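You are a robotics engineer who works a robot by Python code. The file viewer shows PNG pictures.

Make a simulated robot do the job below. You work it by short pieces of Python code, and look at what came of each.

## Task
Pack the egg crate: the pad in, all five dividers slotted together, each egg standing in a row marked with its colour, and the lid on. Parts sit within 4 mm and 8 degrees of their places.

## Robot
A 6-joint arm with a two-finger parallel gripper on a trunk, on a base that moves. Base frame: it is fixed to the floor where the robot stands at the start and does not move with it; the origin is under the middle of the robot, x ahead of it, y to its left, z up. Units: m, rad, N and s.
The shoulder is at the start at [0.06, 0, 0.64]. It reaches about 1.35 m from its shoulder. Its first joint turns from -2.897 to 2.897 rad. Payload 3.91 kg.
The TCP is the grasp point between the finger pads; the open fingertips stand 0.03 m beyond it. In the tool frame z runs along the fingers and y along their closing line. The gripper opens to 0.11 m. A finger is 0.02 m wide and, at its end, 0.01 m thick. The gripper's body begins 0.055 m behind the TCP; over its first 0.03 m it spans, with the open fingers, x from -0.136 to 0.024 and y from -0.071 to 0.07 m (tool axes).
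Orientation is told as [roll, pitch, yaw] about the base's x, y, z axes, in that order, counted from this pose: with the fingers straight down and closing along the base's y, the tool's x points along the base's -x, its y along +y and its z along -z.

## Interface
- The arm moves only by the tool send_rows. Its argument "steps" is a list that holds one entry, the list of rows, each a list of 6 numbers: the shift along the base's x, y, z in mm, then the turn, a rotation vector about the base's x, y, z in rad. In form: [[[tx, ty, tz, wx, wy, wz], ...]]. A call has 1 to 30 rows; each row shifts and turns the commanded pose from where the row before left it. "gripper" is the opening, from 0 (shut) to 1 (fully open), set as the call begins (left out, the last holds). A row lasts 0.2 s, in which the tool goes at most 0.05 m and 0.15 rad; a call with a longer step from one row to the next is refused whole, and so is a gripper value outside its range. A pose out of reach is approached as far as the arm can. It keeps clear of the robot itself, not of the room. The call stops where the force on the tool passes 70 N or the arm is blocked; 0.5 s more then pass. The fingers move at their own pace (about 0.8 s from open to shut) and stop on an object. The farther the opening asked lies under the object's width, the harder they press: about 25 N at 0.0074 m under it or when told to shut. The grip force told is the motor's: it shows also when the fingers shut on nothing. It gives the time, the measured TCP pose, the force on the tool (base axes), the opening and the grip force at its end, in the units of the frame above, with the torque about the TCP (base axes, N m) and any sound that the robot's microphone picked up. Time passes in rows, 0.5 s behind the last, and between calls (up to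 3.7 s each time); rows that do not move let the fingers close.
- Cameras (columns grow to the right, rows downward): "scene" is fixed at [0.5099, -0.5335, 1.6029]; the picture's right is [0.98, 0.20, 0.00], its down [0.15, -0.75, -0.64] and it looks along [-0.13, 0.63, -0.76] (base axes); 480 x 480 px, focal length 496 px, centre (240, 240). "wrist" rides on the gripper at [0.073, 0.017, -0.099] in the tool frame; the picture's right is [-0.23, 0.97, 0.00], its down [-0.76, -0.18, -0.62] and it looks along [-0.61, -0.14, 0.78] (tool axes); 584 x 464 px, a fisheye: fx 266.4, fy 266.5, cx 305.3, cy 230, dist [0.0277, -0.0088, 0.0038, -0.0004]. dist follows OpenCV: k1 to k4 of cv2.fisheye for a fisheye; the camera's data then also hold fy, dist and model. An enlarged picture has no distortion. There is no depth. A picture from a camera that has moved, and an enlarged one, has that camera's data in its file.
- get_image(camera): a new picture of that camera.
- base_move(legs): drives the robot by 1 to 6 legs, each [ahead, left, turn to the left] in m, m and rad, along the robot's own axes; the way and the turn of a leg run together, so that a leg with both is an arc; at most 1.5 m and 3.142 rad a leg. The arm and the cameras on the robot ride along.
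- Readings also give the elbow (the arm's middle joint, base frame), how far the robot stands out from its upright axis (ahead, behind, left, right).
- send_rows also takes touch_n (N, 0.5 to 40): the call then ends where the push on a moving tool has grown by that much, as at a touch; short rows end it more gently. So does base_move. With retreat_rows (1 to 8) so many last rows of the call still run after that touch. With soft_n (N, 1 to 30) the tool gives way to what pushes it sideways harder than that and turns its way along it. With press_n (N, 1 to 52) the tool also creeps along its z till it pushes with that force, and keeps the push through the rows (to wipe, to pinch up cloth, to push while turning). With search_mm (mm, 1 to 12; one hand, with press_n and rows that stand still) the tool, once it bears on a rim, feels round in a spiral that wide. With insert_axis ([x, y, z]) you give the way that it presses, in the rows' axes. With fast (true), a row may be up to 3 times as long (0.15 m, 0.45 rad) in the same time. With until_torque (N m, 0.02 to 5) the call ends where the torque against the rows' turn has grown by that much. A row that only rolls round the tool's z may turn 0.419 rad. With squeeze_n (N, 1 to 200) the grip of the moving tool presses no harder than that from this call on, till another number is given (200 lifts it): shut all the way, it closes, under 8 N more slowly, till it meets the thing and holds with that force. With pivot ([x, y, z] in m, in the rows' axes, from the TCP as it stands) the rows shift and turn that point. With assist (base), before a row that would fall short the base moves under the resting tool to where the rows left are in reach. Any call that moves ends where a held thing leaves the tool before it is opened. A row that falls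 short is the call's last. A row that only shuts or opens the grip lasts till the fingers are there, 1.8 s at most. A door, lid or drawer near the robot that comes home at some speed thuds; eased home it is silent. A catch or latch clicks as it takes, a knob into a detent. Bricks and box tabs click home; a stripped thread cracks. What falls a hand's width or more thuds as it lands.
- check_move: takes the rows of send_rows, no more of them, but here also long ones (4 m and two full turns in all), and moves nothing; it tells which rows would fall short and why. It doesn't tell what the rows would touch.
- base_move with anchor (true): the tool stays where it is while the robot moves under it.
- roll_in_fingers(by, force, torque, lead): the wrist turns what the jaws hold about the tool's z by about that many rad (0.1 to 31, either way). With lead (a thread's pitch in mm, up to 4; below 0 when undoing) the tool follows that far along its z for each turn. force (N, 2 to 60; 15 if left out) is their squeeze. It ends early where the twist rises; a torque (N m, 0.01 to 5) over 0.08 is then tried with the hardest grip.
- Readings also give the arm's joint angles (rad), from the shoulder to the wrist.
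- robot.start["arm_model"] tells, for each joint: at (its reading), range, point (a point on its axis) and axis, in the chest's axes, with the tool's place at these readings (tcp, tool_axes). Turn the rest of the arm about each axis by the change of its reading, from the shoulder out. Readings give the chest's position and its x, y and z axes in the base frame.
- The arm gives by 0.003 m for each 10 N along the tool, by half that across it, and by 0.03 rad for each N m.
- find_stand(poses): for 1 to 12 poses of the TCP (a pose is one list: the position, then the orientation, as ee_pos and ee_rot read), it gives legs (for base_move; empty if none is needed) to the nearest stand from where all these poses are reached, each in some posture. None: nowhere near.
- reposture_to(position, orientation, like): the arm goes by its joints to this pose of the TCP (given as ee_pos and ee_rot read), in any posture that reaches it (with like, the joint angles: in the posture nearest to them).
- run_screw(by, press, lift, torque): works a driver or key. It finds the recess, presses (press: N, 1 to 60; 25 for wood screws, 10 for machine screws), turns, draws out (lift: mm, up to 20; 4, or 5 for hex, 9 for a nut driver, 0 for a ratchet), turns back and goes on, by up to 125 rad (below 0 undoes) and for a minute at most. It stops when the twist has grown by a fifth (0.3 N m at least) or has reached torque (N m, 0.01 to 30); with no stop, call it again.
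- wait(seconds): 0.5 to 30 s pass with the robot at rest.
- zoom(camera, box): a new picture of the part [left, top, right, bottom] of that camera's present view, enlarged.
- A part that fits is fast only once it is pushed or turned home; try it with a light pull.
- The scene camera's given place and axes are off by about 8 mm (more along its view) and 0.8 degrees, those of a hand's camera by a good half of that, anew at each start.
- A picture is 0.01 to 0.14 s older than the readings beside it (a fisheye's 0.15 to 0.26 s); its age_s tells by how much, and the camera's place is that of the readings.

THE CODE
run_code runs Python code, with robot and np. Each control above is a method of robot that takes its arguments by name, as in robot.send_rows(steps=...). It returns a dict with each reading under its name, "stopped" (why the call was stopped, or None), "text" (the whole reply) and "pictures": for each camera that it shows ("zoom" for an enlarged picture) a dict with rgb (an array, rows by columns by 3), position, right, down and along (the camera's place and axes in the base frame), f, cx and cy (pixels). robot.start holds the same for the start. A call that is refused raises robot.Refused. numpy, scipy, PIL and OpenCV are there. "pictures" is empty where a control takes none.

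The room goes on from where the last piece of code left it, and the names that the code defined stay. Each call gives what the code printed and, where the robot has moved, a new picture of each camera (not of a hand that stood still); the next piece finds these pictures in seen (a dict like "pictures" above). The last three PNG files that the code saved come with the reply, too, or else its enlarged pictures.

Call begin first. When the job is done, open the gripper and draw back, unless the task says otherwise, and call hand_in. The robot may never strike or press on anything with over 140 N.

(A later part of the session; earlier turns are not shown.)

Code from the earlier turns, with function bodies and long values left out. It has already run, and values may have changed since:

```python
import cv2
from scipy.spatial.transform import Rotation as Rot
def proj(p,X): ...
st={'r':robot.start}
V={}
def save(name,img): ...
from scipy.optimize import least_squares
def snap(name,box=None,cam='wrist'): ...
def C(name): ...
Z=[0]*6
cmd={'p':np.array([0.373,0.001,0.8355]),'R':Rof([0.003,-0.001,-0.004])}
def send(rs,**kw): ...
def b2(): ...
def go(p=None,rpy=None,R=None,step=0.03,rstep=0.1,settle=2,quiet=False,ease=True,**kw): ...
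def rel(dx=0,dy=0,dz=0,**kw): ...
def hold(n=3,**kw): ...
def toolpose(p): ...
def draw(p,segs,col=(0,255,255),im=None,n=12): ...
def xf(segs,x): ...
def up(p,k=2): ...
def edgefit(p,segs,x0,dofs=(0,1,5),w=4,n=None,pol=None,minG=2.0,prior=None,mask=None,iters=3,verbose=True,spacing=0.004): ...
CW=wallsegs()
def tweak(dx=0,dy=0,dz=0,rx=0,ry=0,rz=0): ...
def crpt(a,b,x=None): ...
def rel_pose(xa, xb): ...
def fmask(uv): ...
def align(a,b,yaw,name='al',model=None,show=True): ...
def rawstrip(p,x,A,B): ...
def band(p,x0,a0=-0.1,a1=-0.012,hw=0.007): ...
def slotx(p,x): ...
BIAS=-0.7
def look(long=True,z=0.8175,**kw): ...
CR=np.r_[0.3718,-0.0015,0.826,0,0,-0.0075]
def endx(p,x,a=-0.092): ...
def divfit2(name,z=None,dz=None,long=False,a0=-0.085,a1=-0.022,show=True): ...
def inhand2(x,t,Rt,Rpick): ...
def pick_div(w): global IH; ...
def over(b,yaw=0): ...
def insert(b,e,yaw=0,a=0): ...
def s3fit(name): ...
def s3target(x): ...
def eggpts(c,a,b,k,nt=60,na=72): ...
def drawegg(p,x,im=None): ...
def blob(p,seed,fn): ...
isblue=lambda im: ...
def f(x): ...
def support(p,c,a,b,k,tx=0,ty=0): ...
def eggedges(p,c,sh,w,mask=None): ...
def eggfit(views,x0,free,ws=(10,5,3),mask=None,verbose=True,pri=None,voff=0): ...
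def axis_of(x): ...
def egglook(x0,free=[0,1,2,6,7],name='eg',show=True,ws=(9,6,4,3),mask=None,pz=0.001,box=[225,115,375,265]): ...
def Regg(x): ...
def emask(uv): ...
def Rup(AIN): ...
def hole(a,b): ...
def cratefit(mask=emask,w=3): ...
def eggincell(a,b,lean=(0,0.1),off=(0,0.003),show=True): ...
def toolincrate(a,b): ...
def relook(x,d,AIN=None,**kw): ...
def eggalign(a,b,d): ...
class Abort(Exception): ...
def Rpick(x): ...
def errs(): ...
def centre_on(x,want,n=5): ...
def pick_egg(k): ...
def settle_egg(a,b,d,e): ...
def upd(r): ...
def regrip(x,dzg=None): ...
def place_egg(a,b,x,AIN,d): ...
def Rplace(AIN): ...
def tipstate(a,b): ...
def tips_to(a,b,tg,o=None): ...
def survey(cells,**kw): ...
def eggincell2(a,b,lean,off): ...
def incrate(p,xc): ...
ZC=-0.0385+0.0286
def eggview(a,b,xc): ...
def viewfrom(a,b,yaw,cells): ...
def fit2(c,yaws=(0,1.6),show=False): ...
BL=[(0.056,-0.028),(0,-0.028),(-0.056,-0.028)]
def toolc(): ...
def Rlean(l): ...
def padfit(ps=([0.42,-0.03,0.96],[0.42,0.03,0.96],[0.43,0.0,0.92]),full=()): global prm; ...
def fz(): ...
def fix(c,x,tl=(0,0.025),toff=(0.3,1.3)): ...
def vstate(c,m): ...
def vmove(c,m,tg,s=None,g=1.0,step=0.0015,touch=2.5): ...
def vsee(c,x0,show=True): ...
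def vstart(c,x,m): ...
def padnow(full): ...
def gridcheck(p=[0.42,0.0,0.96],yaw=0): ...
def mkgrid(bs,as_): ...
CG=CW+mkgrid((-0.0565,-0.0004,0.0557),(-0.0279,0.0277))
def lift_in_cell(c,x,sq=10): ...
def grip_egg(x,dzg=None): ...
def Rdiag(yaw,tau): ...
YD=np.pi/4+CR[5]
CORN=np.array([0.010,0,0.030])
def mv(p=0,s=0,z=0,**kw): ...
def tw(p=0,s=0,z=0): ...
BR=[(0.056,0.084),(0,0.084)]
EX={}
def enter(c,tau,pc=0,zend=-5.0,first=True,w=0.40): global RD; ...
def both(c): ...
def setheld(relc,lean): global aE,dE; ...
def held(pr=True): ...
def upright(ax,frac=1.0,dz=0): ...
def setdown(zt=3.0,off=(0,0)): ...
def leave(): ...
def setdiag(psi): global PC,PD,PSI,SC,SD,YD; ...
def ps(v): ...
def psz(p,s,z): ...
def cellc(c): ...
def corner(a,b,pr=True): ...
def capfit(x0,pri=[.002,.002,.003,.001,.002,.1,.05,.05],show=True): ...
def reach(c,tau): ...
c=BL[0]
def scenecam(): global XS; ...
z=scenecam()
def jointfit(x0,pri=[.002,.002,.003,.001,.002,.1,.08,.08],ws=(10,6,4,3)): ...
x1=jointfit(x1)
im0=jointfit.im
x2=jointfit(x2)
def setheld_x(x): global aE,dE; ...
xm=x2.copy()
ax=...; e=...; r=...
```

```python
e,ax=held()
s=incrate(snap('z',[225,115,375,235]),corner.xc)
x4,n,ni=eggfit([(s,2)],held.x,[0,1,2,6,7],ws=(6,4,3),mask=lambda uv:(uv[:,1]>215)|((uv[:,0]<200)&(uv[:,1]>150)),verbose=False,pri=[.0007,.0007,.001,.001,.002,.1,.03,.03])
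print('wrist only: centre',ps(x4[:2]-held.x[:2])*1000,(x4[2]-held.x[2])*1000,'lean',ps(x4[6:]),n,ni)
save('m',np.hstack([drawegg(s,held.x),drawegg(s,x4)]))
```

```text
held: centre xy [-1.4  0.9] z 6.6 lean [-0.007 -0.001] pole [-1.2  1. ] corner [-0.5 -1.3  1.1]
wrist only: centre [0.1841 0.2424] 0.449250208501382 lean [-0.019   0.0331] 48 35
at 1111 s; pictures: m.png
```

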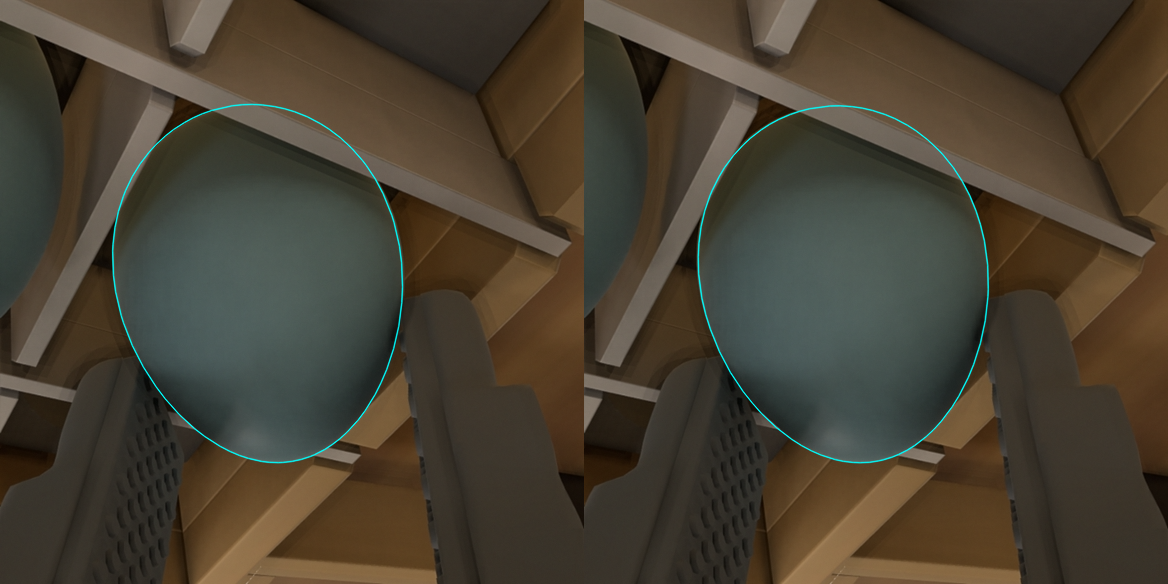

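```python
xm=held.x+(x4-held.x)*0.4;setheld_x(xm)
setdown(zt=4.7)
leave()
for k in BL: viewfrom(*k,0,[k]);EX[k]=fit2(k,(0,))
```

```text
held: centre xy [-1.4  1. ] z 6.7 lean [-0.019  0.003] pole [-0.9  0.9] corner [-0.5 -1.3  1.1]
   held: centre xy [-0.9  0.8] z 5.6 lean [-0.019  0.004] pole [-0.3  0.7] corner [-0.3 -1.8 -0. ]
   held: centre xy [-1.2  0.4] z 5.5 lean [-0.02   0.005] pole [-0.6  0.3] corner [-0.8 -1.9 -0.1]
   held: centre xy [-0.3 -0.5] z 5.6 lean [-0.02   0.004] pole [ 0.3 -0.6] corner [-0.8 -3.1 -0. ]
   held: centre xy [-0.9  0.3] z 4.8 lean [-0.019  0.004] pole [-0.3  0.1] corner [-0.7 -2.2 -0.8]
   held: centre xy [-0.1  0.2] z 4.8 lean [-0.021  0.004] pole [0.5 0.1] corner [-0.2 -2.8 -0.8]
   held: centre xy [-0.7  0.7] z 4.6 lean [-0.02   0.005] pole [-0.1  0.6] corner [-0.2 -2.  -1. ]
   held: centre xy [-0.6  0.7] z 4.6 lean [-0.019  0.005] pole [-0.1  0.6] corner [-0.2 -2.  -1. ]
   held: centre xy [-0.7 -0. ] z 4.0 lean [-0.021  0.005] pole [-0.1 -0.1] corner [-0.7 -2.5 -1.6]
t 1119.1 cmd [ 0.4229 -0.0293  0.8575] err [ 1.1 -2.4 -1.4] rot [0.092, -0.388, -0.838] F [0.96, 1.97, 0.81] T [0.05, 0.01, -0.01] w 0.0367 ff 4.2  
t 1120.5 cmd [ 0.4229 -0.0293  0.8575] err [ 1.6 -2.1 -0.9] rot [0.092, -0.388, -0.838] F [0.15, 1.39, 0.81] T [0.04, 0.05, -0.02] w 0.0406 ff 0.1  
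cell (0.056, -0.028) centre [1.4 3.3] lean [0.062 0.12 ] deg 7.8 sphere [0.7 2. ] u [-0.4 -0.2] inl 72 off [0. 0.]
cell (0, -0.028) centre [ 2.8 -1.2] lean [ 0.122 -0.059] deg 7.8 sphere [ 1.5 -0.6] u [-0.7  0.4] inl 71 off [ 0. -0.]
cell (-0.056, -0.028) centre [0.4 4.5] lean [0.037 0.254] deg 14.7 sphere [-0.   1.8] u [-0.7 -2.8] inl 72 off [-0.  0.]
at 1132 s; pictures: scene, wrist, 1477_zoom.png, 1480_zoom.png, 1483_zoom.png
```

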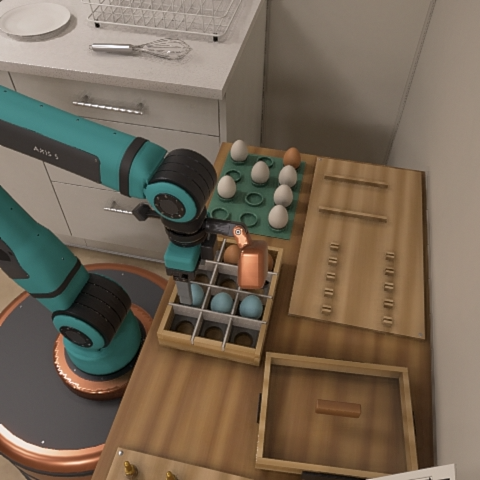

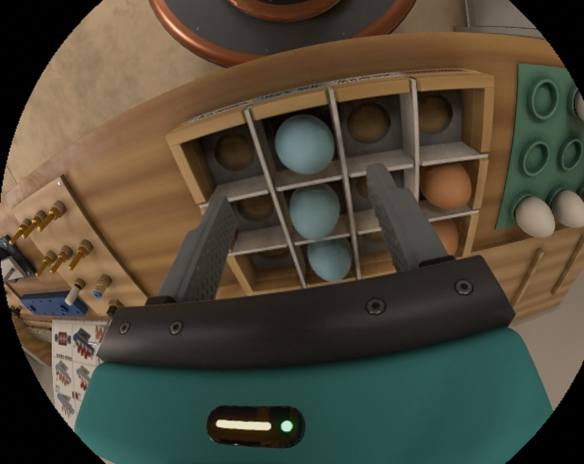

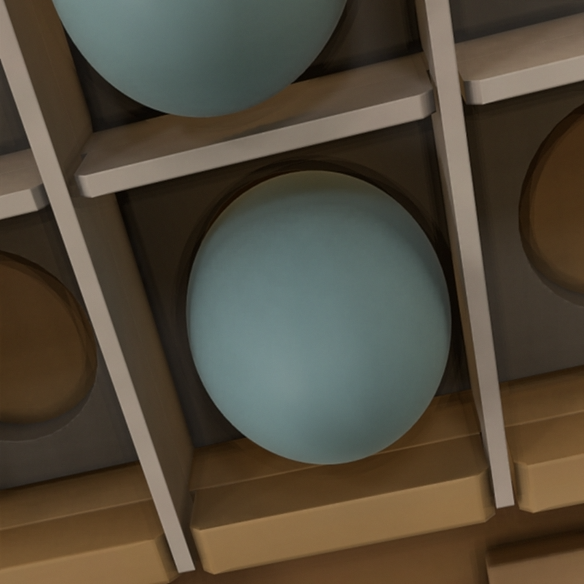

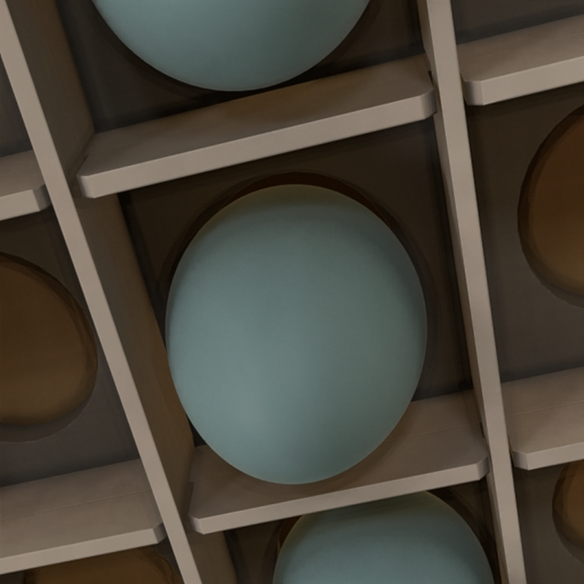

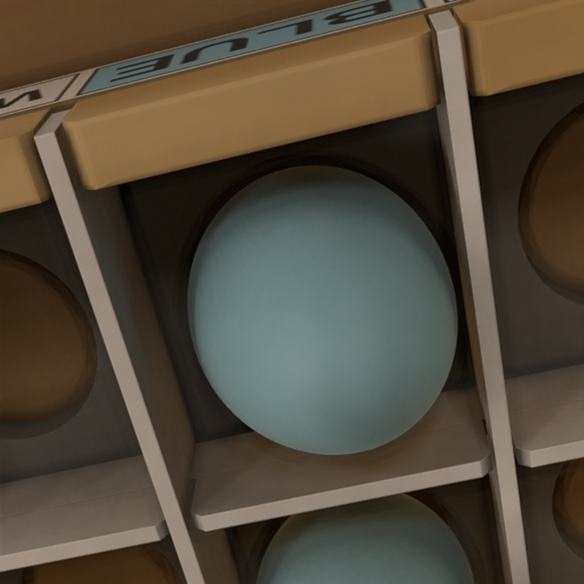

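```python
c=BL[2]
x=EX[c];sec=x[:2]+0.006*x[6:]-cellc(c);print('section p,s',ps(sec)*1000,'lean',ps(x[6:]),'pole',ps(x[:2]-0.0285*x[6:]-hole(*c))*1000)
R=Rdiag(YD,np.radians(35));p=crpt(*c)-R@CORN+[0,0,0.065]
print(robot.check_move(steps=[[list(map(float,np.r_[(p-cmd['p'])*1000,Rot.from_matrix(R@cmd['R'].T).as_rotvec()])),[0,0,-35,0,0,0],[0,0,-35,0,0,0]]])['text'])
```

```text
section p,s [4.698  2.4191] lean [0.2054 0.1532] pole [-2.439  -1.4576]
every row is in reach
at 1132 s; pictures: scene, wrist
```

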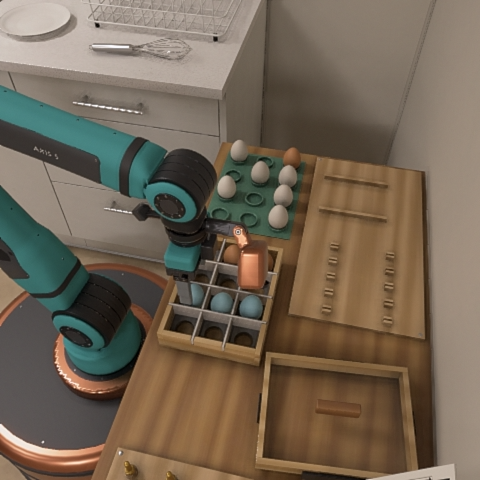

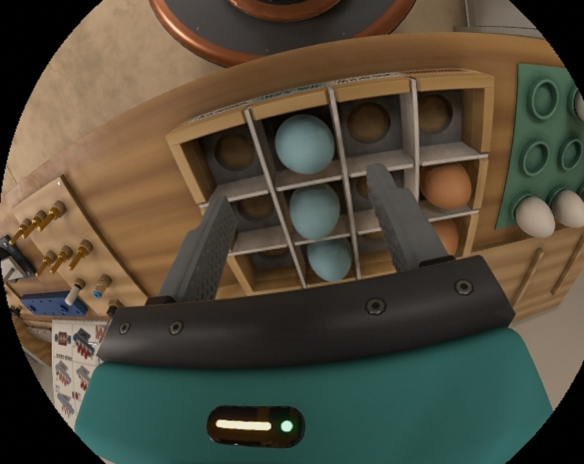

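```python
q=enter(c,np.radians(34.5),pc=3.6,zend=-5.5)
save('m',draw(up(C('al')),xf(CG,corner.xc)));save('m2',both(c))
```

```text
corner p,s,z [ 0.7 -0.6 29.5] crate [ 0.3702 -0.0019  0.8267 -0.0094]
   corner p,s,z [4.1 3.6 7.4] crate [ 0.371  -0.0016  0.8252 -0.0078]
   corner p,s,z [4.3 2.8 8.2] crate [ 0.3718 -0.0014  0.8254 -0.0094]
   corner p,s,z [3.5 2.6 8.2] crate [ 0.3721 -0.0011  0.825  -0.0087]
t 1143.2 cmd [ 0.3087 -0.0164  0.8609] err [ 2.4 -2.6 -0.5] rot [-0.003, -0.601, -0.793] F [-0.29, -0.47, 0.21] T [0.0, -0.02, 0.02] w 0.0439 ff 0.2  
   corner p,s,z [3.2 0.9 3.9] crate [ 0.3711 -0.0013  0.8265 -0.0085]
t 1144.8 cmd [ 0.3069 -0.0173  0.8569] err [ 0.3 -1.4 -0.8] rot [-0.003, -0.601, -0.793] F [-0.01, -0.13, 0.21] T [-0.03, -0.03, 0.0] w 0.0439 ff 0.1  
   corner p,s,z [0.7 2.6 0.3] crate [ 0.3709 -0.0017  0.8263 -0.0097]
t 1146.4 cmd [ 0.3068 -0.0178  0.8529] err [ 1.1 -1.3 -1.7] rot [-0.003, -0.601, -0.793] F [0.33, 0.52, 0.32] T [0.0, -0.03, -0.02] w 0.0439 ff 0.2  
   corner p,s,z [ 0.4  2.6 -4.8] crate [ 0.3713 -0.0016  0.8255 -0.009 ]
t 1147.2 cmd [ 0.3068 -0.0181  0.8522] err [ 0.9 -1.3 -1.4] rot [-0.003, -0.601, -0.793] F [0.23, 0.6, 0.32] T [0.0, 0.0, 0.01] w 0.0439 ff 0.5  
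   corner p,s,z [ 0.1  2.4 -5.2] crate [ 0.3711 -0.0016  0.8256 -0.0092]
at 1147 s; pictures: scene, wrist, m.png, m2.png
```

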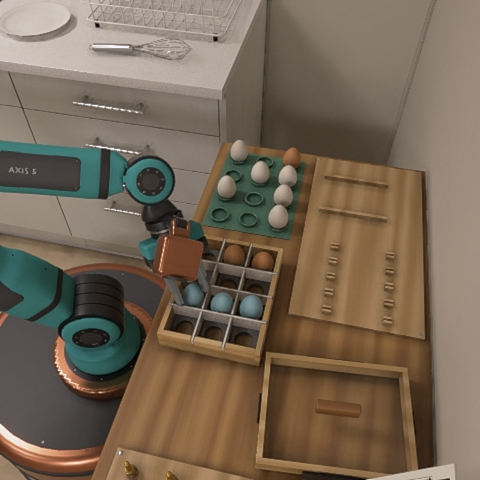

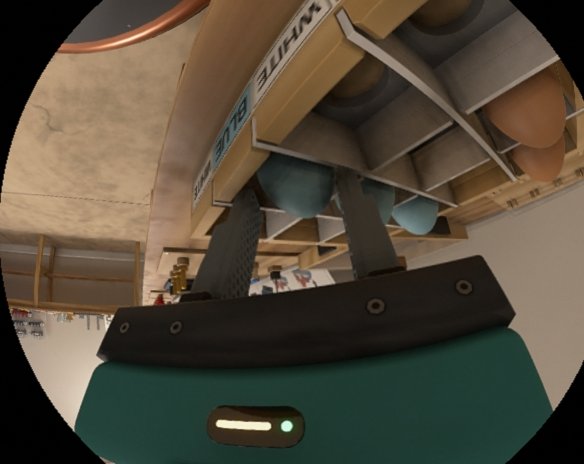

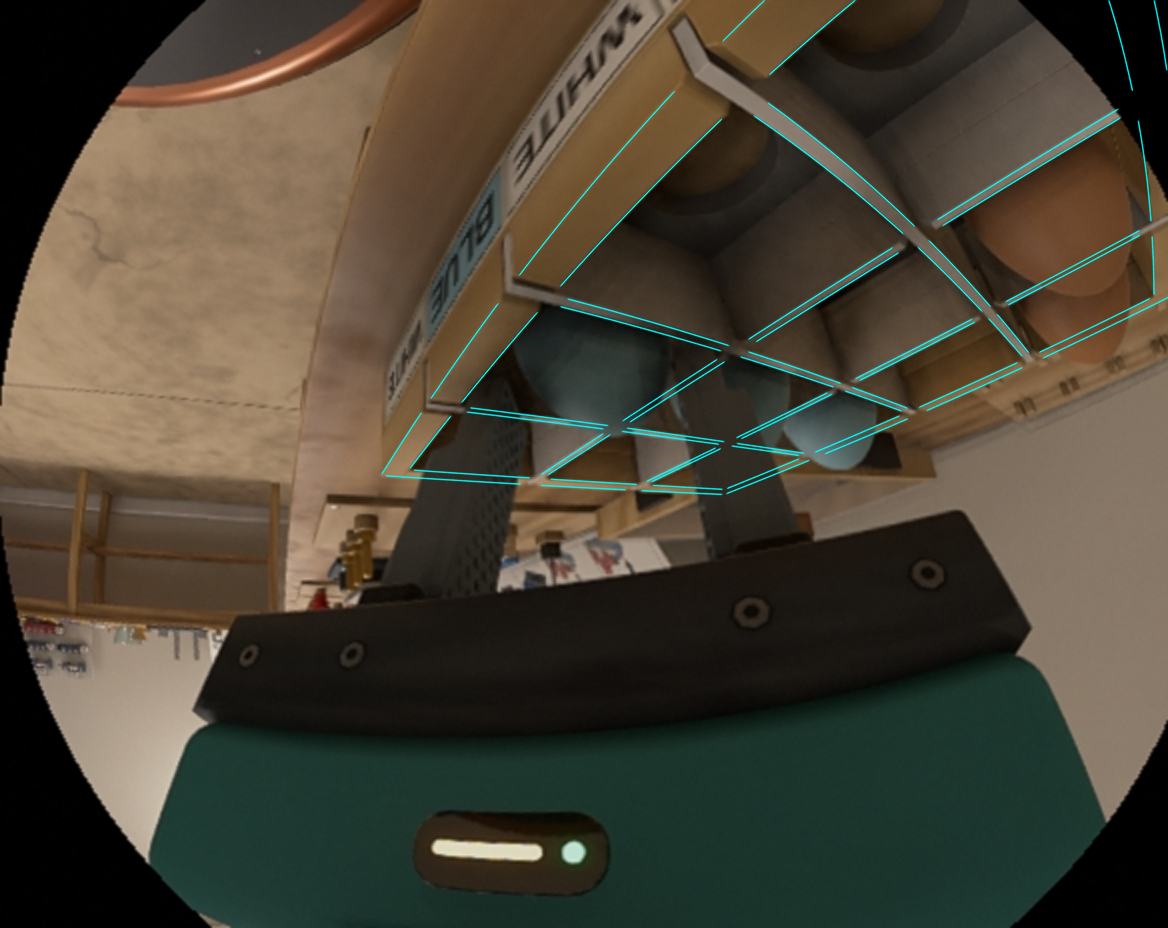

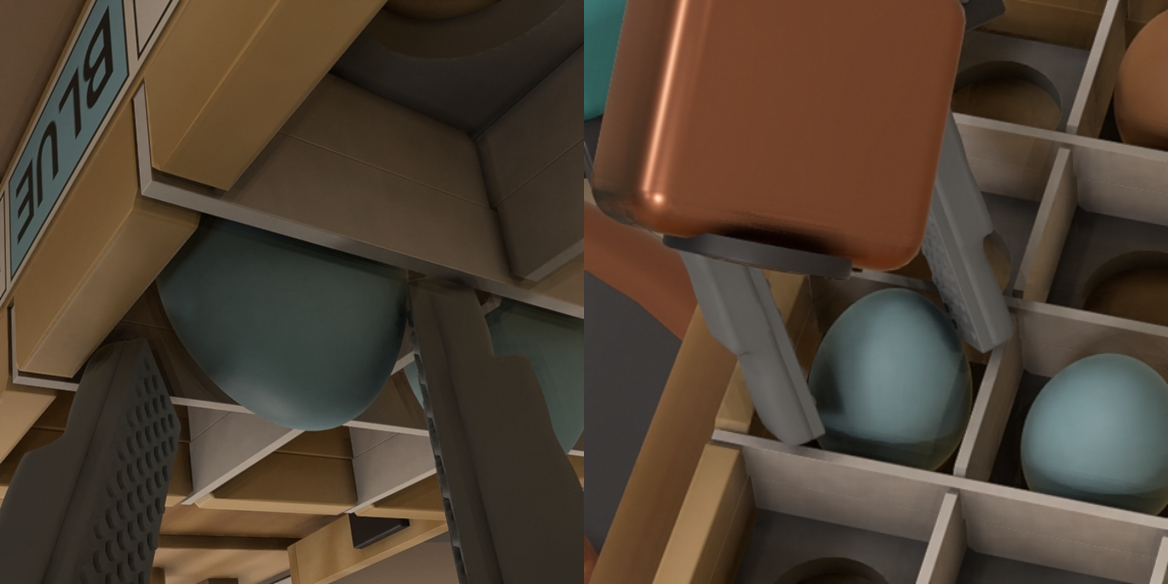

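```python
send([Z]*7,gripper=0.0,squeeze_n=7);b2()
q=corner(*cellc(c));z=scenecam()
x1=capfit(EX[c]);x1=jointfit(x1);im0=jointfit.im
r=mv(0,0,4.0,step=0.001,ease=False,settle=4)
q=corner(*cellc(c))
x2=x1.copy();x2[2]+=0.0035;x2=jointfit(x2)
save('m',im0);save('m2',jointfit.im)
```

```text
t 1149.6 cmd [ 0.3068 -0.0181  0.8522] err [ 1.1 -0.9 -1.3] rot [0.002, -0.602, -0.795] F [-0.02, -0.38, 0.12] T [-0.01, -0.02, -0.02] w 0.0377 ff 5.6  
   corner p,s,z [ 0.6  2.3 -5.5] crate [ 0.3711 -0.0016  0.8258 -0.0096]
fit [ 0.3749 -0.0131  0.8247 -0.0075  0.0014 -0.0257] n 643 inl 589 med 0.24
   cap: centre p,s [0.2 3.1] z -0.6 lean p,s [0.152 0.162] cap in tool [ 4.8  1.7 18.4] n 32 26
   joint: centre p,s [0.6 3.9] z -0.2 lean p,s [0.135 0.19 ] pole xy [-1.3 -3.3] inl 27 30 37 44 off [0.3 0.2]
t 1151.5 cmd [ 0.3068 -0.0181  0.8562] err [ 1.1 -1.4 -1.2] rot [0.002, -0.602, -0.795] F [0.21, -0.15, -0.52] T [0.03, 0.02, 0.01] w 0.0377 ff 5.1  
   corner p,s,z [ 0.2  2.1 -1.2] crate [ 0.3709 -0.0021  0.8258 -0.0104]
   joint: centre p,s [0.2 3.6] z 4.1 lean p,s [0.125 0.178] pole xy [-1.3 -3.4] inl 25 31 38 48 off [0.2 0. ]
at 1152 s; pictures: scene, wrist, m.png, m2.png
```

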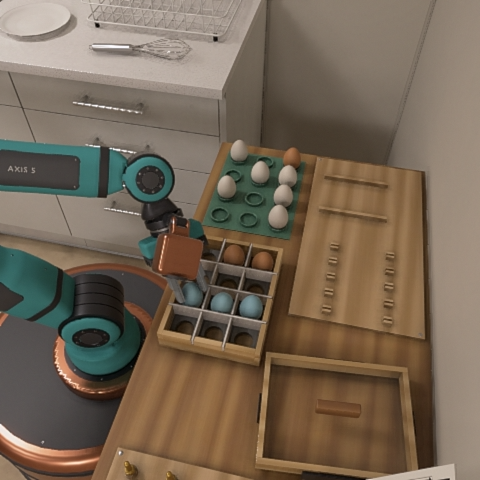

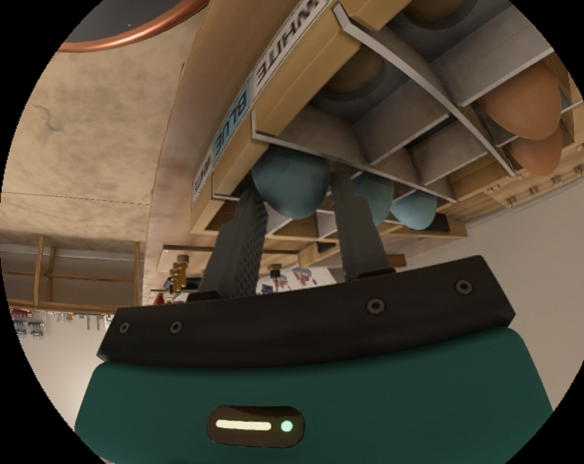

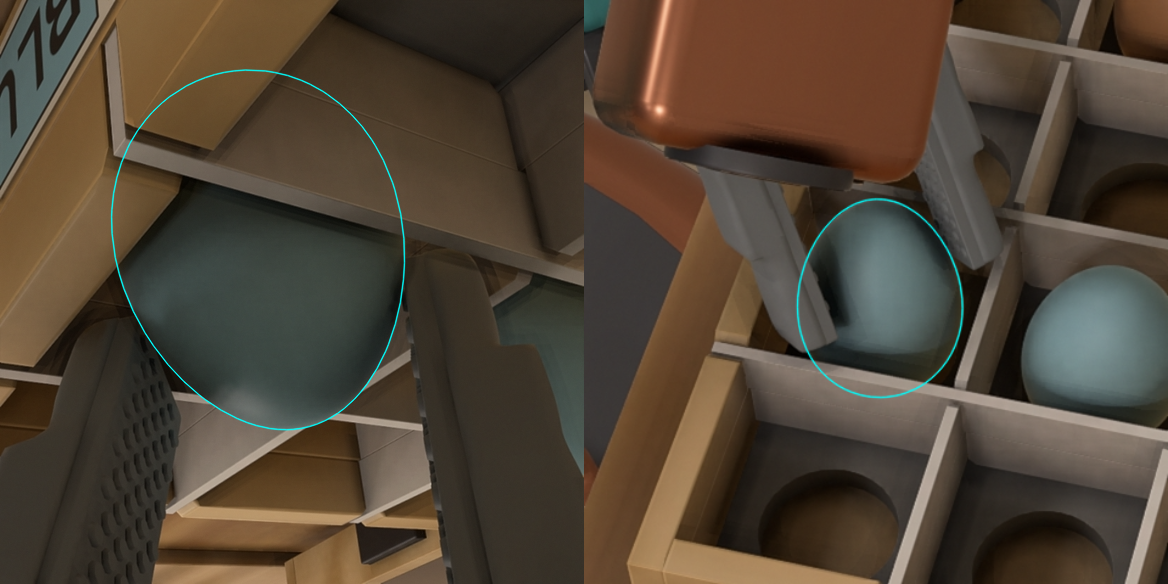

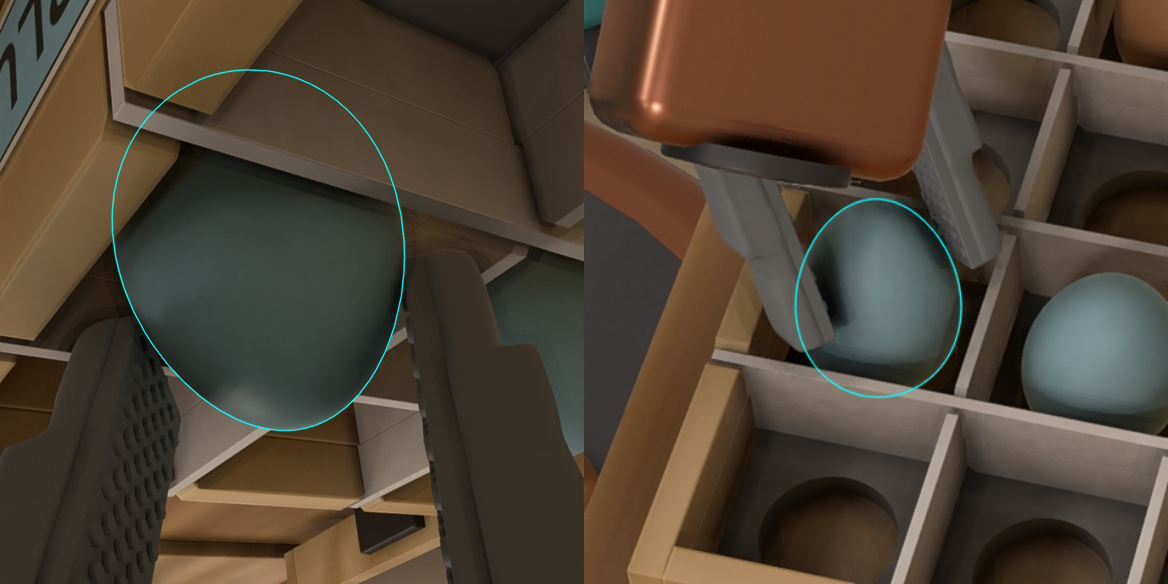

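```python
xm=x2.copy();xm[6:]=psz(0.122,0.18,0)[:2]
setheld_x(xm)
e,ax=held()
r=upright(ax,0.4,dz=2.0);e,ax=held()
if not r['stopped']:
    tweak(dx=-e[0]*0.5,dy=-e[1]*0.5,dz=7-e[2]);e,ax=held()
    r=upright(ax,1.0);e,ax=held()
def wristonly():
    s=incrate(snap('z',[225,115,375,235]),corner.xc)
    x4,n,ni=eggfit([(s,2)],held.x,[0,1,2,6,7],ws=(6,4,3),mask=lambda uv:(uv[:,1]>215)|((uv[:,0]<200)&(uv[:,1]>150)),verbose=False,pri=[.0007,.0007,.001,.001,.002,.1,.03,.03])
    print('wrist only: centre',ps(x4[:2]-held.x[:2])*1000,(x4[2]-held.x[2])*1000,'lean',ps(x4[6:]),n,ni)
    save('m',np.hstack([drawegg(s,held.x),drawegg(s,x4)]));return x4
x4=wristonly()
```

```text
held: centre xy [-2.3  2.7] z 4.0 lean [-0.041  0.212] pole [-1.2 -3.4] corner [-0.2  2.5 -1.2]
t 1153.3 cmd [ 0.3074 -0.0211  0.8587] err [ 0.5 -2.1 -2.1] rot [0.054, -0.529, -0.823] F [0.21, -0.06, -0.89] T [-0.03, -0.04, -0.04] w 0.0377 ff 5.4  
   held: centre xy [-2.4  3. ] z 6.1 lean [-0.021  0.129] pole [-1.8 -0.7] corner [-0.2  2.4  0.9]
   held: centre xy [-1.3  0.8] z 6.8 lean [-0.02  0.13] pole [-0.8 -2.9] corner [-1.1  0.1  1.5]
t 1156.6 cmd [ 0.3093 -0.0273  0.8598] err [-0.3 -3.4 -0.6] rot [0.137, -0.419, -0.859] F [0.08, -0.05, -0.53] T [0.01, -0.01, -0.03] w 0.0377 ff 5.0  
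   held: centre xy [-1.2  0.4] z 7.3 lean [ 0.003 -0.   ] pole [-1.3  0.4] corner [-1.6 -0.8  1.9]
wrist only: centre [0.0762 0.7309] 0.4668295287494741 lean [0.0112 0.0025] 50 38
at 1157 s; pictures: scene, wrist, m.png
```

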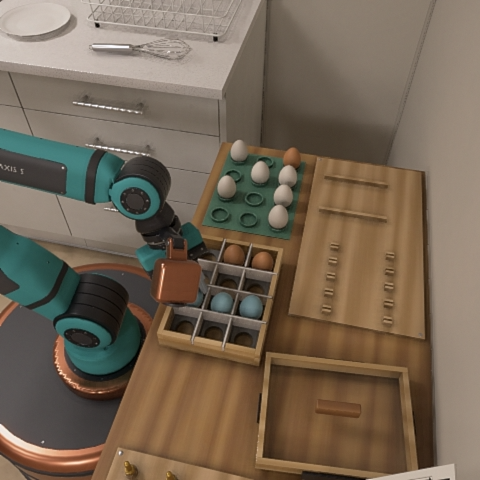

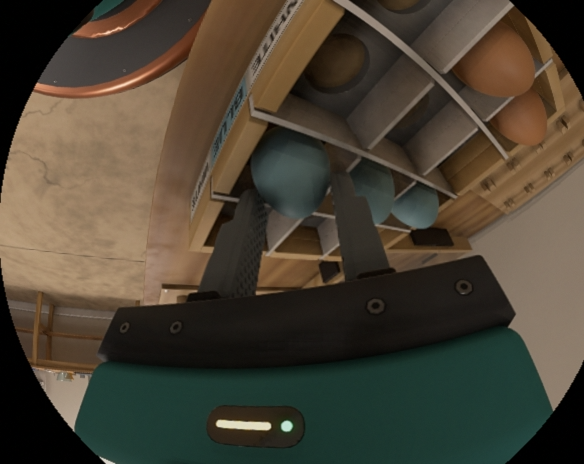

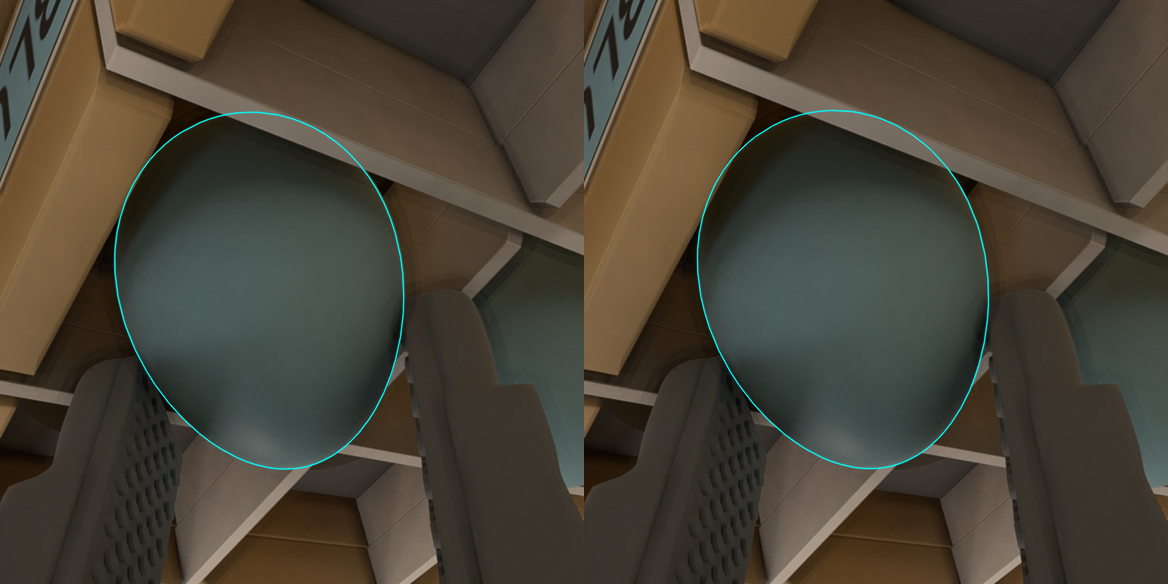

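```python
xm=held.x+(x4-held.x)*0.4;setheld_x(xm)
setdown(zt=5.7)
leave()
for k in BL[::-1]+BR: viewfrom(*k,0,[k]);EX[k]=fit2(k,(0,))
```

```text
held: centre xy [-1.4  0.6] z 7.5 lean [0.004 0.004] pole [-1.5  0.5] corner [-1.6 -0.8  1.9]
   held: centre xy [-1.   0.7] z 6.3 lean [0.006 0.004] pole [-1.1  0.5] corner [-1.2 -1.   0.7]
   held: centre xy [-0.2  0.7] z 6.7 lean [0.005 0.004] pole [-0.3  0.6] corner [-0.6 -1.6  1.1]
   held: centre xy [0.4 0.8] z 6.2 lean [0.005 0.004] pole [0.3 0.6] corner [-0.2 -1.9  0.6]
   held: centre xy [0.2 0.7] z 6.1 lean [0.005 0.005] pole [0.1 0.5] corner [-0.4 -1.9  0.5]
   held: centre xy [0.2 0.3] z 6.0 lean [0.005 0.003] pole [0.1 0.3] corner [-0.6 -2.1  0.4]
t 1161.8 cmd [ 0.3107 -0.0289  0.8576] err [-0.5 -1.2  0.7] rot [0.136, -0.421, -0.858] F [1.06, 2.5, 0.74] T [0.01, 0.0, 0.0] w 0.0377 ff 5.3  
t 1163.2 cmd [ 0.3107 -0.0289  0.8576] err [-0.6 -1.   1.1] rot [0.136, -0.421, -0.858] F [1.15, 1.71, 2.44] T [-0.02, 0.01, 0.02] w 0.0419 ff 0.1  
cell (-0.056, -0.028) centre [-0.7  2.9] lean [-0.048  0.071] deg 4.9 sphere [-0.2  2.2] u [0.6 0.9] inl 72 off [-0. -0.]
cell (0, -0.028) centre [ 2.3 -2.2] lean [ 0.112 -0.093] deg 8.3 sphere [ 1.1 -1.2] u [-0.9  0.5] inl 72 off [ 0. -0.]
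cell (0.056, -0.028) centre [-1.7  3.3] lean [0.066 0.135] deg 8.6 sphere [-2.4  1.9] u [-3.6 -0.5] inl 72 off [-0.  0.]
cell (0.056, 0.084) centre [-1.2 -3.5] lean [-0.023 -0.186] deg 10.7 sphere [-0.9 -1.5] u [-0.5  1.8] inl 65 off [-0. -0.]
cell (0, 0.084) centre [-2.4 -2.7] lean [-0.116 -0.145] deg 10.6 sphere [-1.2 -1.2] u [0.9 1.4] inl 60 off [-0. -0.]
at 1179 s; pictures: scene, wrist, 1556_zoom.png, 1559_zoom.png, 1562_zoom.png
```

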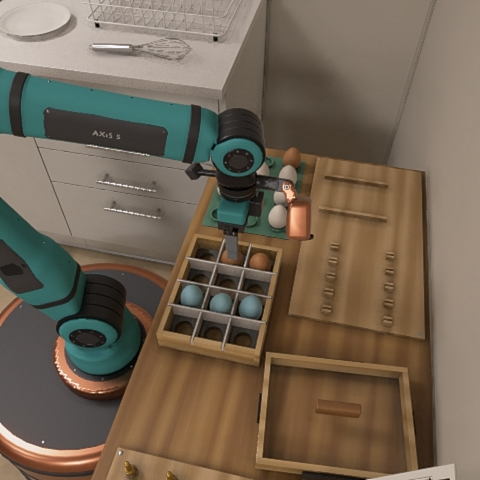

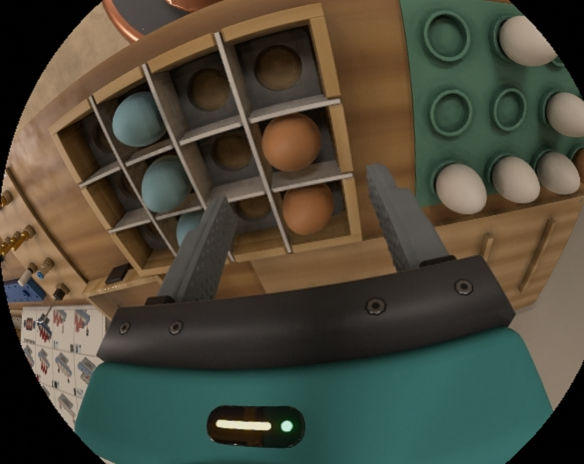

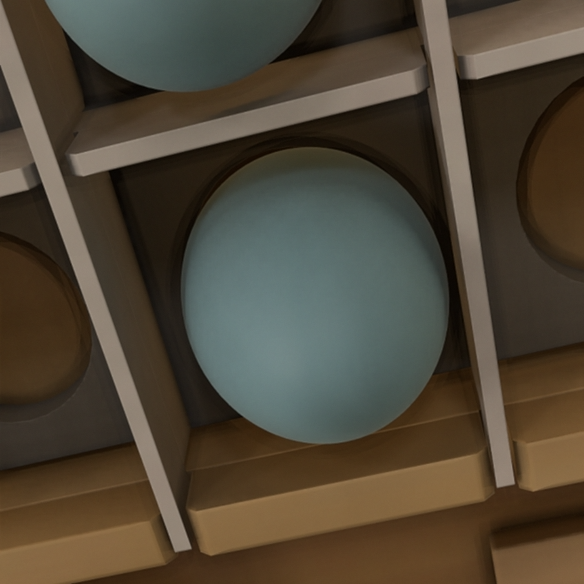

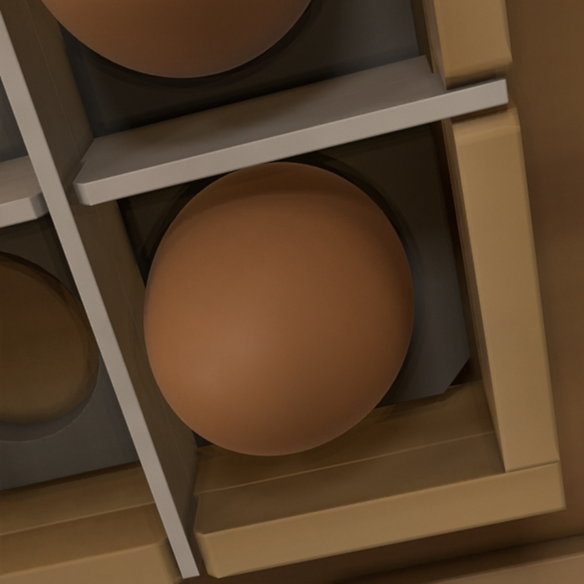

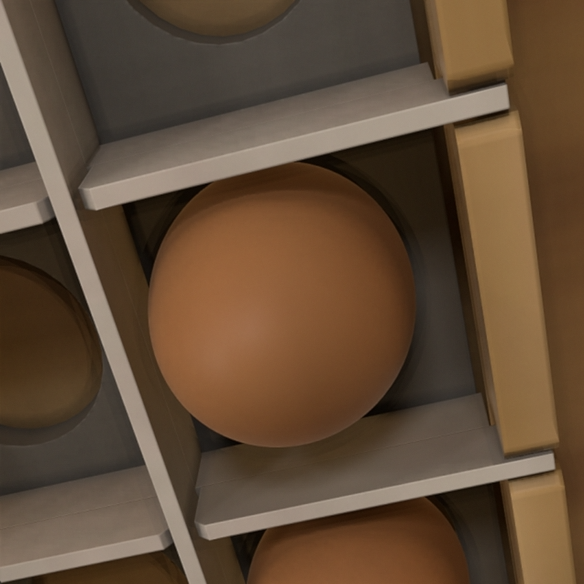

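```python
def recrate(show=True):
    global CR
    res=[]
    for p in ([0.42,-0.03,0.96],[0.42,0.03,0.96]):
        go(p,[0,0,0],step=0.015,settle=3,quiet=True)
        s=snap('al');x=edgefit(s,CW,CR,dofs=(0,1,5),w=7,iters=3,mask=emask,verbose=False)
        x=edgefit(s,CG,x,dofs=range(6),w=3,iters=4,mask=emask,prior=[0.003,0.003,0.002,0.003,0.003,0.005],verbose=True);res.append(x)
    m=np.mean(res,0);CR=np.array([m[0],m[1],0.826,0,0,m[5]]);print('CR',CR)
    if show: save('m2',draw(up(s),xf(CG,x)))
recrate()
padfit(full=BL+BR)
for rep in range(3):
    print('t',st['r']['t'])
    for k in BL[::-1]+BR: viewfrom(*k,0,[k]);EX[k]=fit2(k,(0,))
    if rep<2: upd(robot.wait(seconds=30))
```

```text
fit [ 0.3701 -0.0026  0.8253 -0.0005 -0.0016 -0.0084] n 493 inl 492 med 0.24
fit [ 0.3704 -0.0035  0.8244  0.0027 -0.0017 -0.0092] n 540 inl 514 med 0.24
CR [ 0.3703 -0.003   0.826   0.      0.     -0.0088]
[ 0.3705 -0.003   0.8262  0.001  -0.0024 -0.0081] [ 0.0001 -0.0006 -0.031   0.0005  0.0026  0.0066]
[ 0.3704 -0.0024  0.8253  0.0037 -0.0028 -0.0078] [ 0.0001 -0.0006 -0.0308 -0.0007  0.0005  0.006 ]
[ 0.3708 -0.0035  0.8264  0.0008 -0.0036 -0.0088] [ 0.0001 -0.0006 -0.031  -0.0001  0.0002  0.0069]
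t 1190.0
cell (-0.056, -0.028) centre [-0.6  2.8] lean [-0.049  0.073] deg 5.0 sphere [-0.   2.1] u [0.8 0.8] inl 70 off [-0. -0.]
cell (0, -0.028) centre [ 2.5 -2. ] lean [ 0.114 -0.095] deg 8.5 sphere [ 1.3 -1. ] u [-0.8  0.7] inl 72 off [ 0. -0.]
cell (0.056, -0.028) centre [1.4 3.6] lean [0.068 0.134] deg 8.6 sphere [0.7 2.2] u [-0.5 -0.2] inl 71 off [0. 0.]
cell (0.056, 0.084) centre [-1.3 -3.3] lean [-0.022 -0.187] deg 10.8 sphere [-1.1 -1.3] u [-0.7  2. ] inl 64 off [-0. -0.]
cell (0, 0.084) centre [-2.6 -2.5] lean [-0.114 -0.14 ] deg 10.3 sphere [-1.4 -1.1] u [0.6 1.4] inl 60 off [-0.  -0.1]
t 1230.7
cell (-0.056, -0.028) centre [-0.6  2.9] lean [-0.048  0.074] deg 5.1 sphere [-0.1  2.2] u [0.8 0.8] inl 71 off [-0. -0.]
cell (0, -0.028) centre [ 2.5 -2. ] lean [ 0.113 -0.096] deg 8.5 sphere [ 1.3 -1. ] u [-0.7  0.7] inl 72 off [ 0. -0.]
cell (0.056, -0.028) centre [1.4 3.6] lean [0.066 0.134] deg 8.6 sphere [0.8 2.1] u [-0.4 -0.3] inl 72 off [-0.  0.]
cell (0.056, 0.084) centre [-1.3 -3.3] lean [-0.023 -0.189] deg 10.9 sphere [-1.  -1.3] u [-0.6  2.1] inl 63 off [-0. -0.]
cell (0, 0.084) centre [-2.6 -2.6] lean [-0.117 -0.142] deg 10.5 sphere [-1.4 -1.1] u [0.7 1.5] inl 60 off [ 0. -0.]
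t 1272.5
cell (-0.056, -0.028) centre [-0.6  2.9] lean [-0.049  0.074] deg 5.1 sphere [-0.   2.1] u [0.8 0.8] inl 72 off [-0. -0.]
cell (0, -0.028) centre [ 2.5 -2. ] lean [ 0.113 -0.095] deg 8.5 sphere [ 1.3 -1. ] u [-0.8  0.7] inl 72 off [ 0. -0.]
cell (0.056, -0.028) centre [1.4 3.5] lean [0.067 0.134] deg 8.6 sphere [0.7 2.1] u [-0.5 -0.3] inl 72 off [0. 0.]
cell (0.056, 0.084) centre [-1.3 -3.3] lean [-0.018 -0.184] deg 10.6 sphere [-1.1 -1.3] u [-0.8  2. ] inl 65 off [-0. -0.]
cell (0, 0.084) centre [-2.6 -2.6] lean [-0.117 -0.142] deg 10.5 sphere [-1.4 -1.1] u [0.7 1.4] inl 60 off [-0. -0.]
at 1284 s; pictures: scene, wrist, m2.png
```

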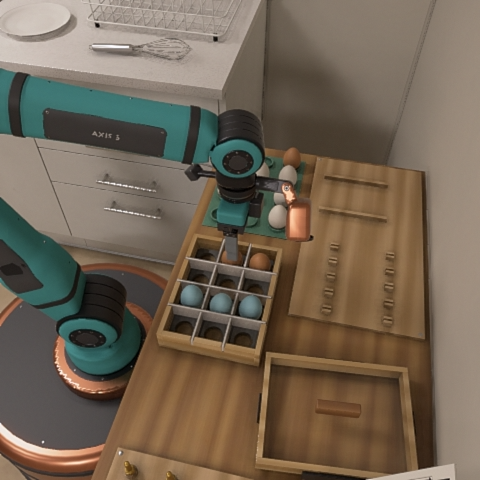

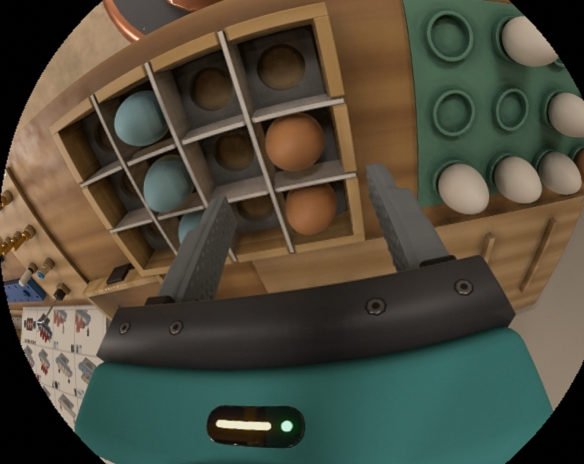

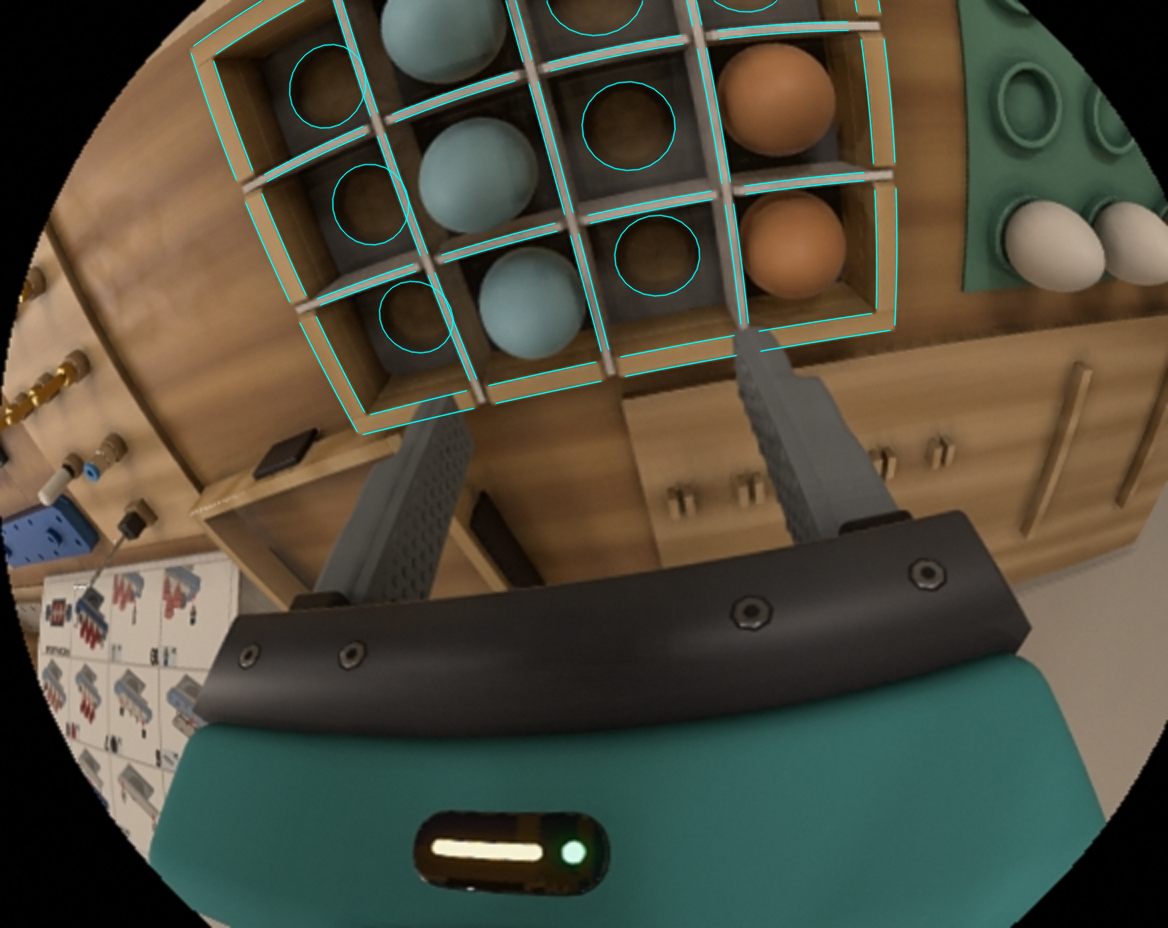

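```python
LEAN=np.array([0.0,0.003]);OFF=np.array([0.0001,0.0005]);DZG=35.0
def grip_egg(x,dzg=None):
    want=np.array([0,BIAS*0.4-0.3,dzg or DZG])
    x,t,Rt,d=centre_on(x,want)
    send([Z]*2,gripper=0.41)
    send([Z]*6,gripper=0.0,squeeze_n=7);b2()
    rel(dz=3.0,step=0.001,ease=False,settle=4)
    x,AIN,d2=relook(x,d,Rt.T@axis_of(x),show=False)
    w=st['r']['grip_width']
    if not(0.0355<w<0.041) or d2[2]>37.0: raise Abort('grip')
    hold(8,gripper=0.0,squeeze_n=8)
    x,AIN,d3=relook(x,d2,AIN,show=False)
    if st['r']['grip_width']<w-0.0005 or d3[2]>d2[2]+1.0: raise Abort('proof')
    go(cmd['p']+axis_of(x)*0.014,step=0.004,settle=0,quiet=True)
    go([cmd['p'][0],cmd['p'][1],0.930],R=Rplace(AIN),step=0.010,rstep=0.03,settle=2)
    x,AIN,d=relook(x,d3,AIN)
    if st['r']['grip_width']<w-0.0008 or abs(d3[2]-d[2])>1.5: raise Abort('slip')
    return x,AIN,d
def place_egg(a,b,x,AIN,d):
    R=Rplace(AIN);h=np.array(hole(a,b))+OFF;tg=crpt(*h)-R@d/1000
    go([tg[0]-0.002,tg[1]+0.001,0.930],R=R,step=0.016,settle=2,quiet=True)
    x,AIN2,d2=relook(x,d,AIN,show=False)
    if abs(d2[2]-d[2])>1.5 or st['r']['grip_width']<0.035: raise Abort('slip')
    d=(d+d2)/2;AIN=(AIN+AIN2)/2
    e=eggalign(a,b,d)
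    if np.hypot(*e[:2])>7: raise Abort('crate moved?')
    r=rel(dx=-e[0]*0.8,dy=-e[1]*0.8,dz=18-e[2],step=0.007,touch_n=2.5,quiet=True)
    if r['stopped']: raise Abort('touch')
    e=eggalign(a,b,d)
    r=rel(dx=-e[0]*0.6,dy=-e[1]*0.6,dz=8-e[2],step=0.003,touch_n=2,ease=False,quiet=True)
    if r['stopped']: raise Abort('touch')
    zt=max(0.5,40.0-d[2]+abs(cmd['R'][2,1])*25+abs(cmd['R'][2,0])*10)
    for i in range(14):
        xc=cratefit();t,Rt=toolpose(V['al']);Rc=Rot.from_euler('xyz',xc[3:]).inv()
        e=(Rc.apply(t+Rt@d/1000-xc[:3])-[h[0],h[1],ZC])*1000;ax=Rot.from_euler('z',-xc[5]).apply(Rt@AIN);u=e[:2]-26*ax[:2]
        print('   pole',np.round(u,1),'z',round(e[2],1),'lean',np.round(ax[:2],3))
        if np.abs(u).max()<0.3 and e[2]<zt+0.6: break
        tweak(dx=-u[0]*0.55,dy=-u[1]*0.55,dz=np.clip((zt-e[2])*0.6,-1.5,0.6))
    hold(3)
    if e[2]>7: raise Abort('high')
    w=st['r']['grip_width']
    send([Z]*4,gripper=(w+0.005)/0.11);b2()
    rel(dz=26,step=0.005,quiet=True,settle=0)
    viewfrom(a,b,0,[(a,b)]);EX[(a,b)]=fit2((a,b),(0,),show=True)
x,AIN,d=pick_egg((2,3))
```

```text
egg [0.4419 0.4165 0.8133] lean [-0.014  0.147] | in tool [-1.4  1.3 66.6] axis [0.012 0.023] n 72 72
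egg [0.4413 0.4163 0.8103] lean [-0.003  0.143] | in tool [-0.5  0.1 36.2] axis [-0.008  0.001] n 72 68
egg [0.4405 0.4167 0.8126] lean [-0.    0.14] | in tool [-0.7  0.2 34.9] axis [-0.011 -0.001] n 72 69
egg [0.4405 0.4167 0.8126] lean [-0.002  0.14 ] | in tool [-0.6  0.3 34.8] axis [-0.01  -0.001] n 72 69
egg [0.4422 0.4164 0.8125] lean [-0.003  0.143] | in tool [ 0.2 -0.7 34.8] axis [-0.01   0.002] n 70 67
t 1297.9 cmd [0.4395 0.4236 0.8478] err [ 0.5 -0.2 -1. ] rot [-0.153, -0.012, -0.002] F [-0.96, -1.54, 1.99] T [-0.16, 0.03, -0.03] w 0.0366 ff 6.4  
t 1299.6 cmd [0.4395 0.4236 0.8508] err [ 0.3 -0.2 -0.4] rot [-0.148, -0.015, 0.0] F [-0.14, -0.05, -0.68] T [-0.02, -0.03, -0.03] w 0.0362 ff 5.6  
egg [0.4413 0.4163 0.813 ] lean [0.051 0.205] | in tool [-0.5 -0.4 37. ] axis [-0.063  0.06 ] n 63 58
Traceback (most recent call last):
  File "code148", line 45, in <module>
    x,AIN,d=pick_egg((2,3))
            ~~~~~~~~^^^^^^^
  File "code96", line 29, in pick_egg
    return grip_egg(x)
  File "code148", line 10, in grip_egg
    if not(0.0355<w<0.041) or d2[2]>37.0: raise Abort('grip')
                                          ^^^^^^^^^^^^^^^^^^^
Abort: grip
at 1300 s; pictures: scene, wrist, 1630_zoom.png, 1632_zoom.png, 1637_zoom.png
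```

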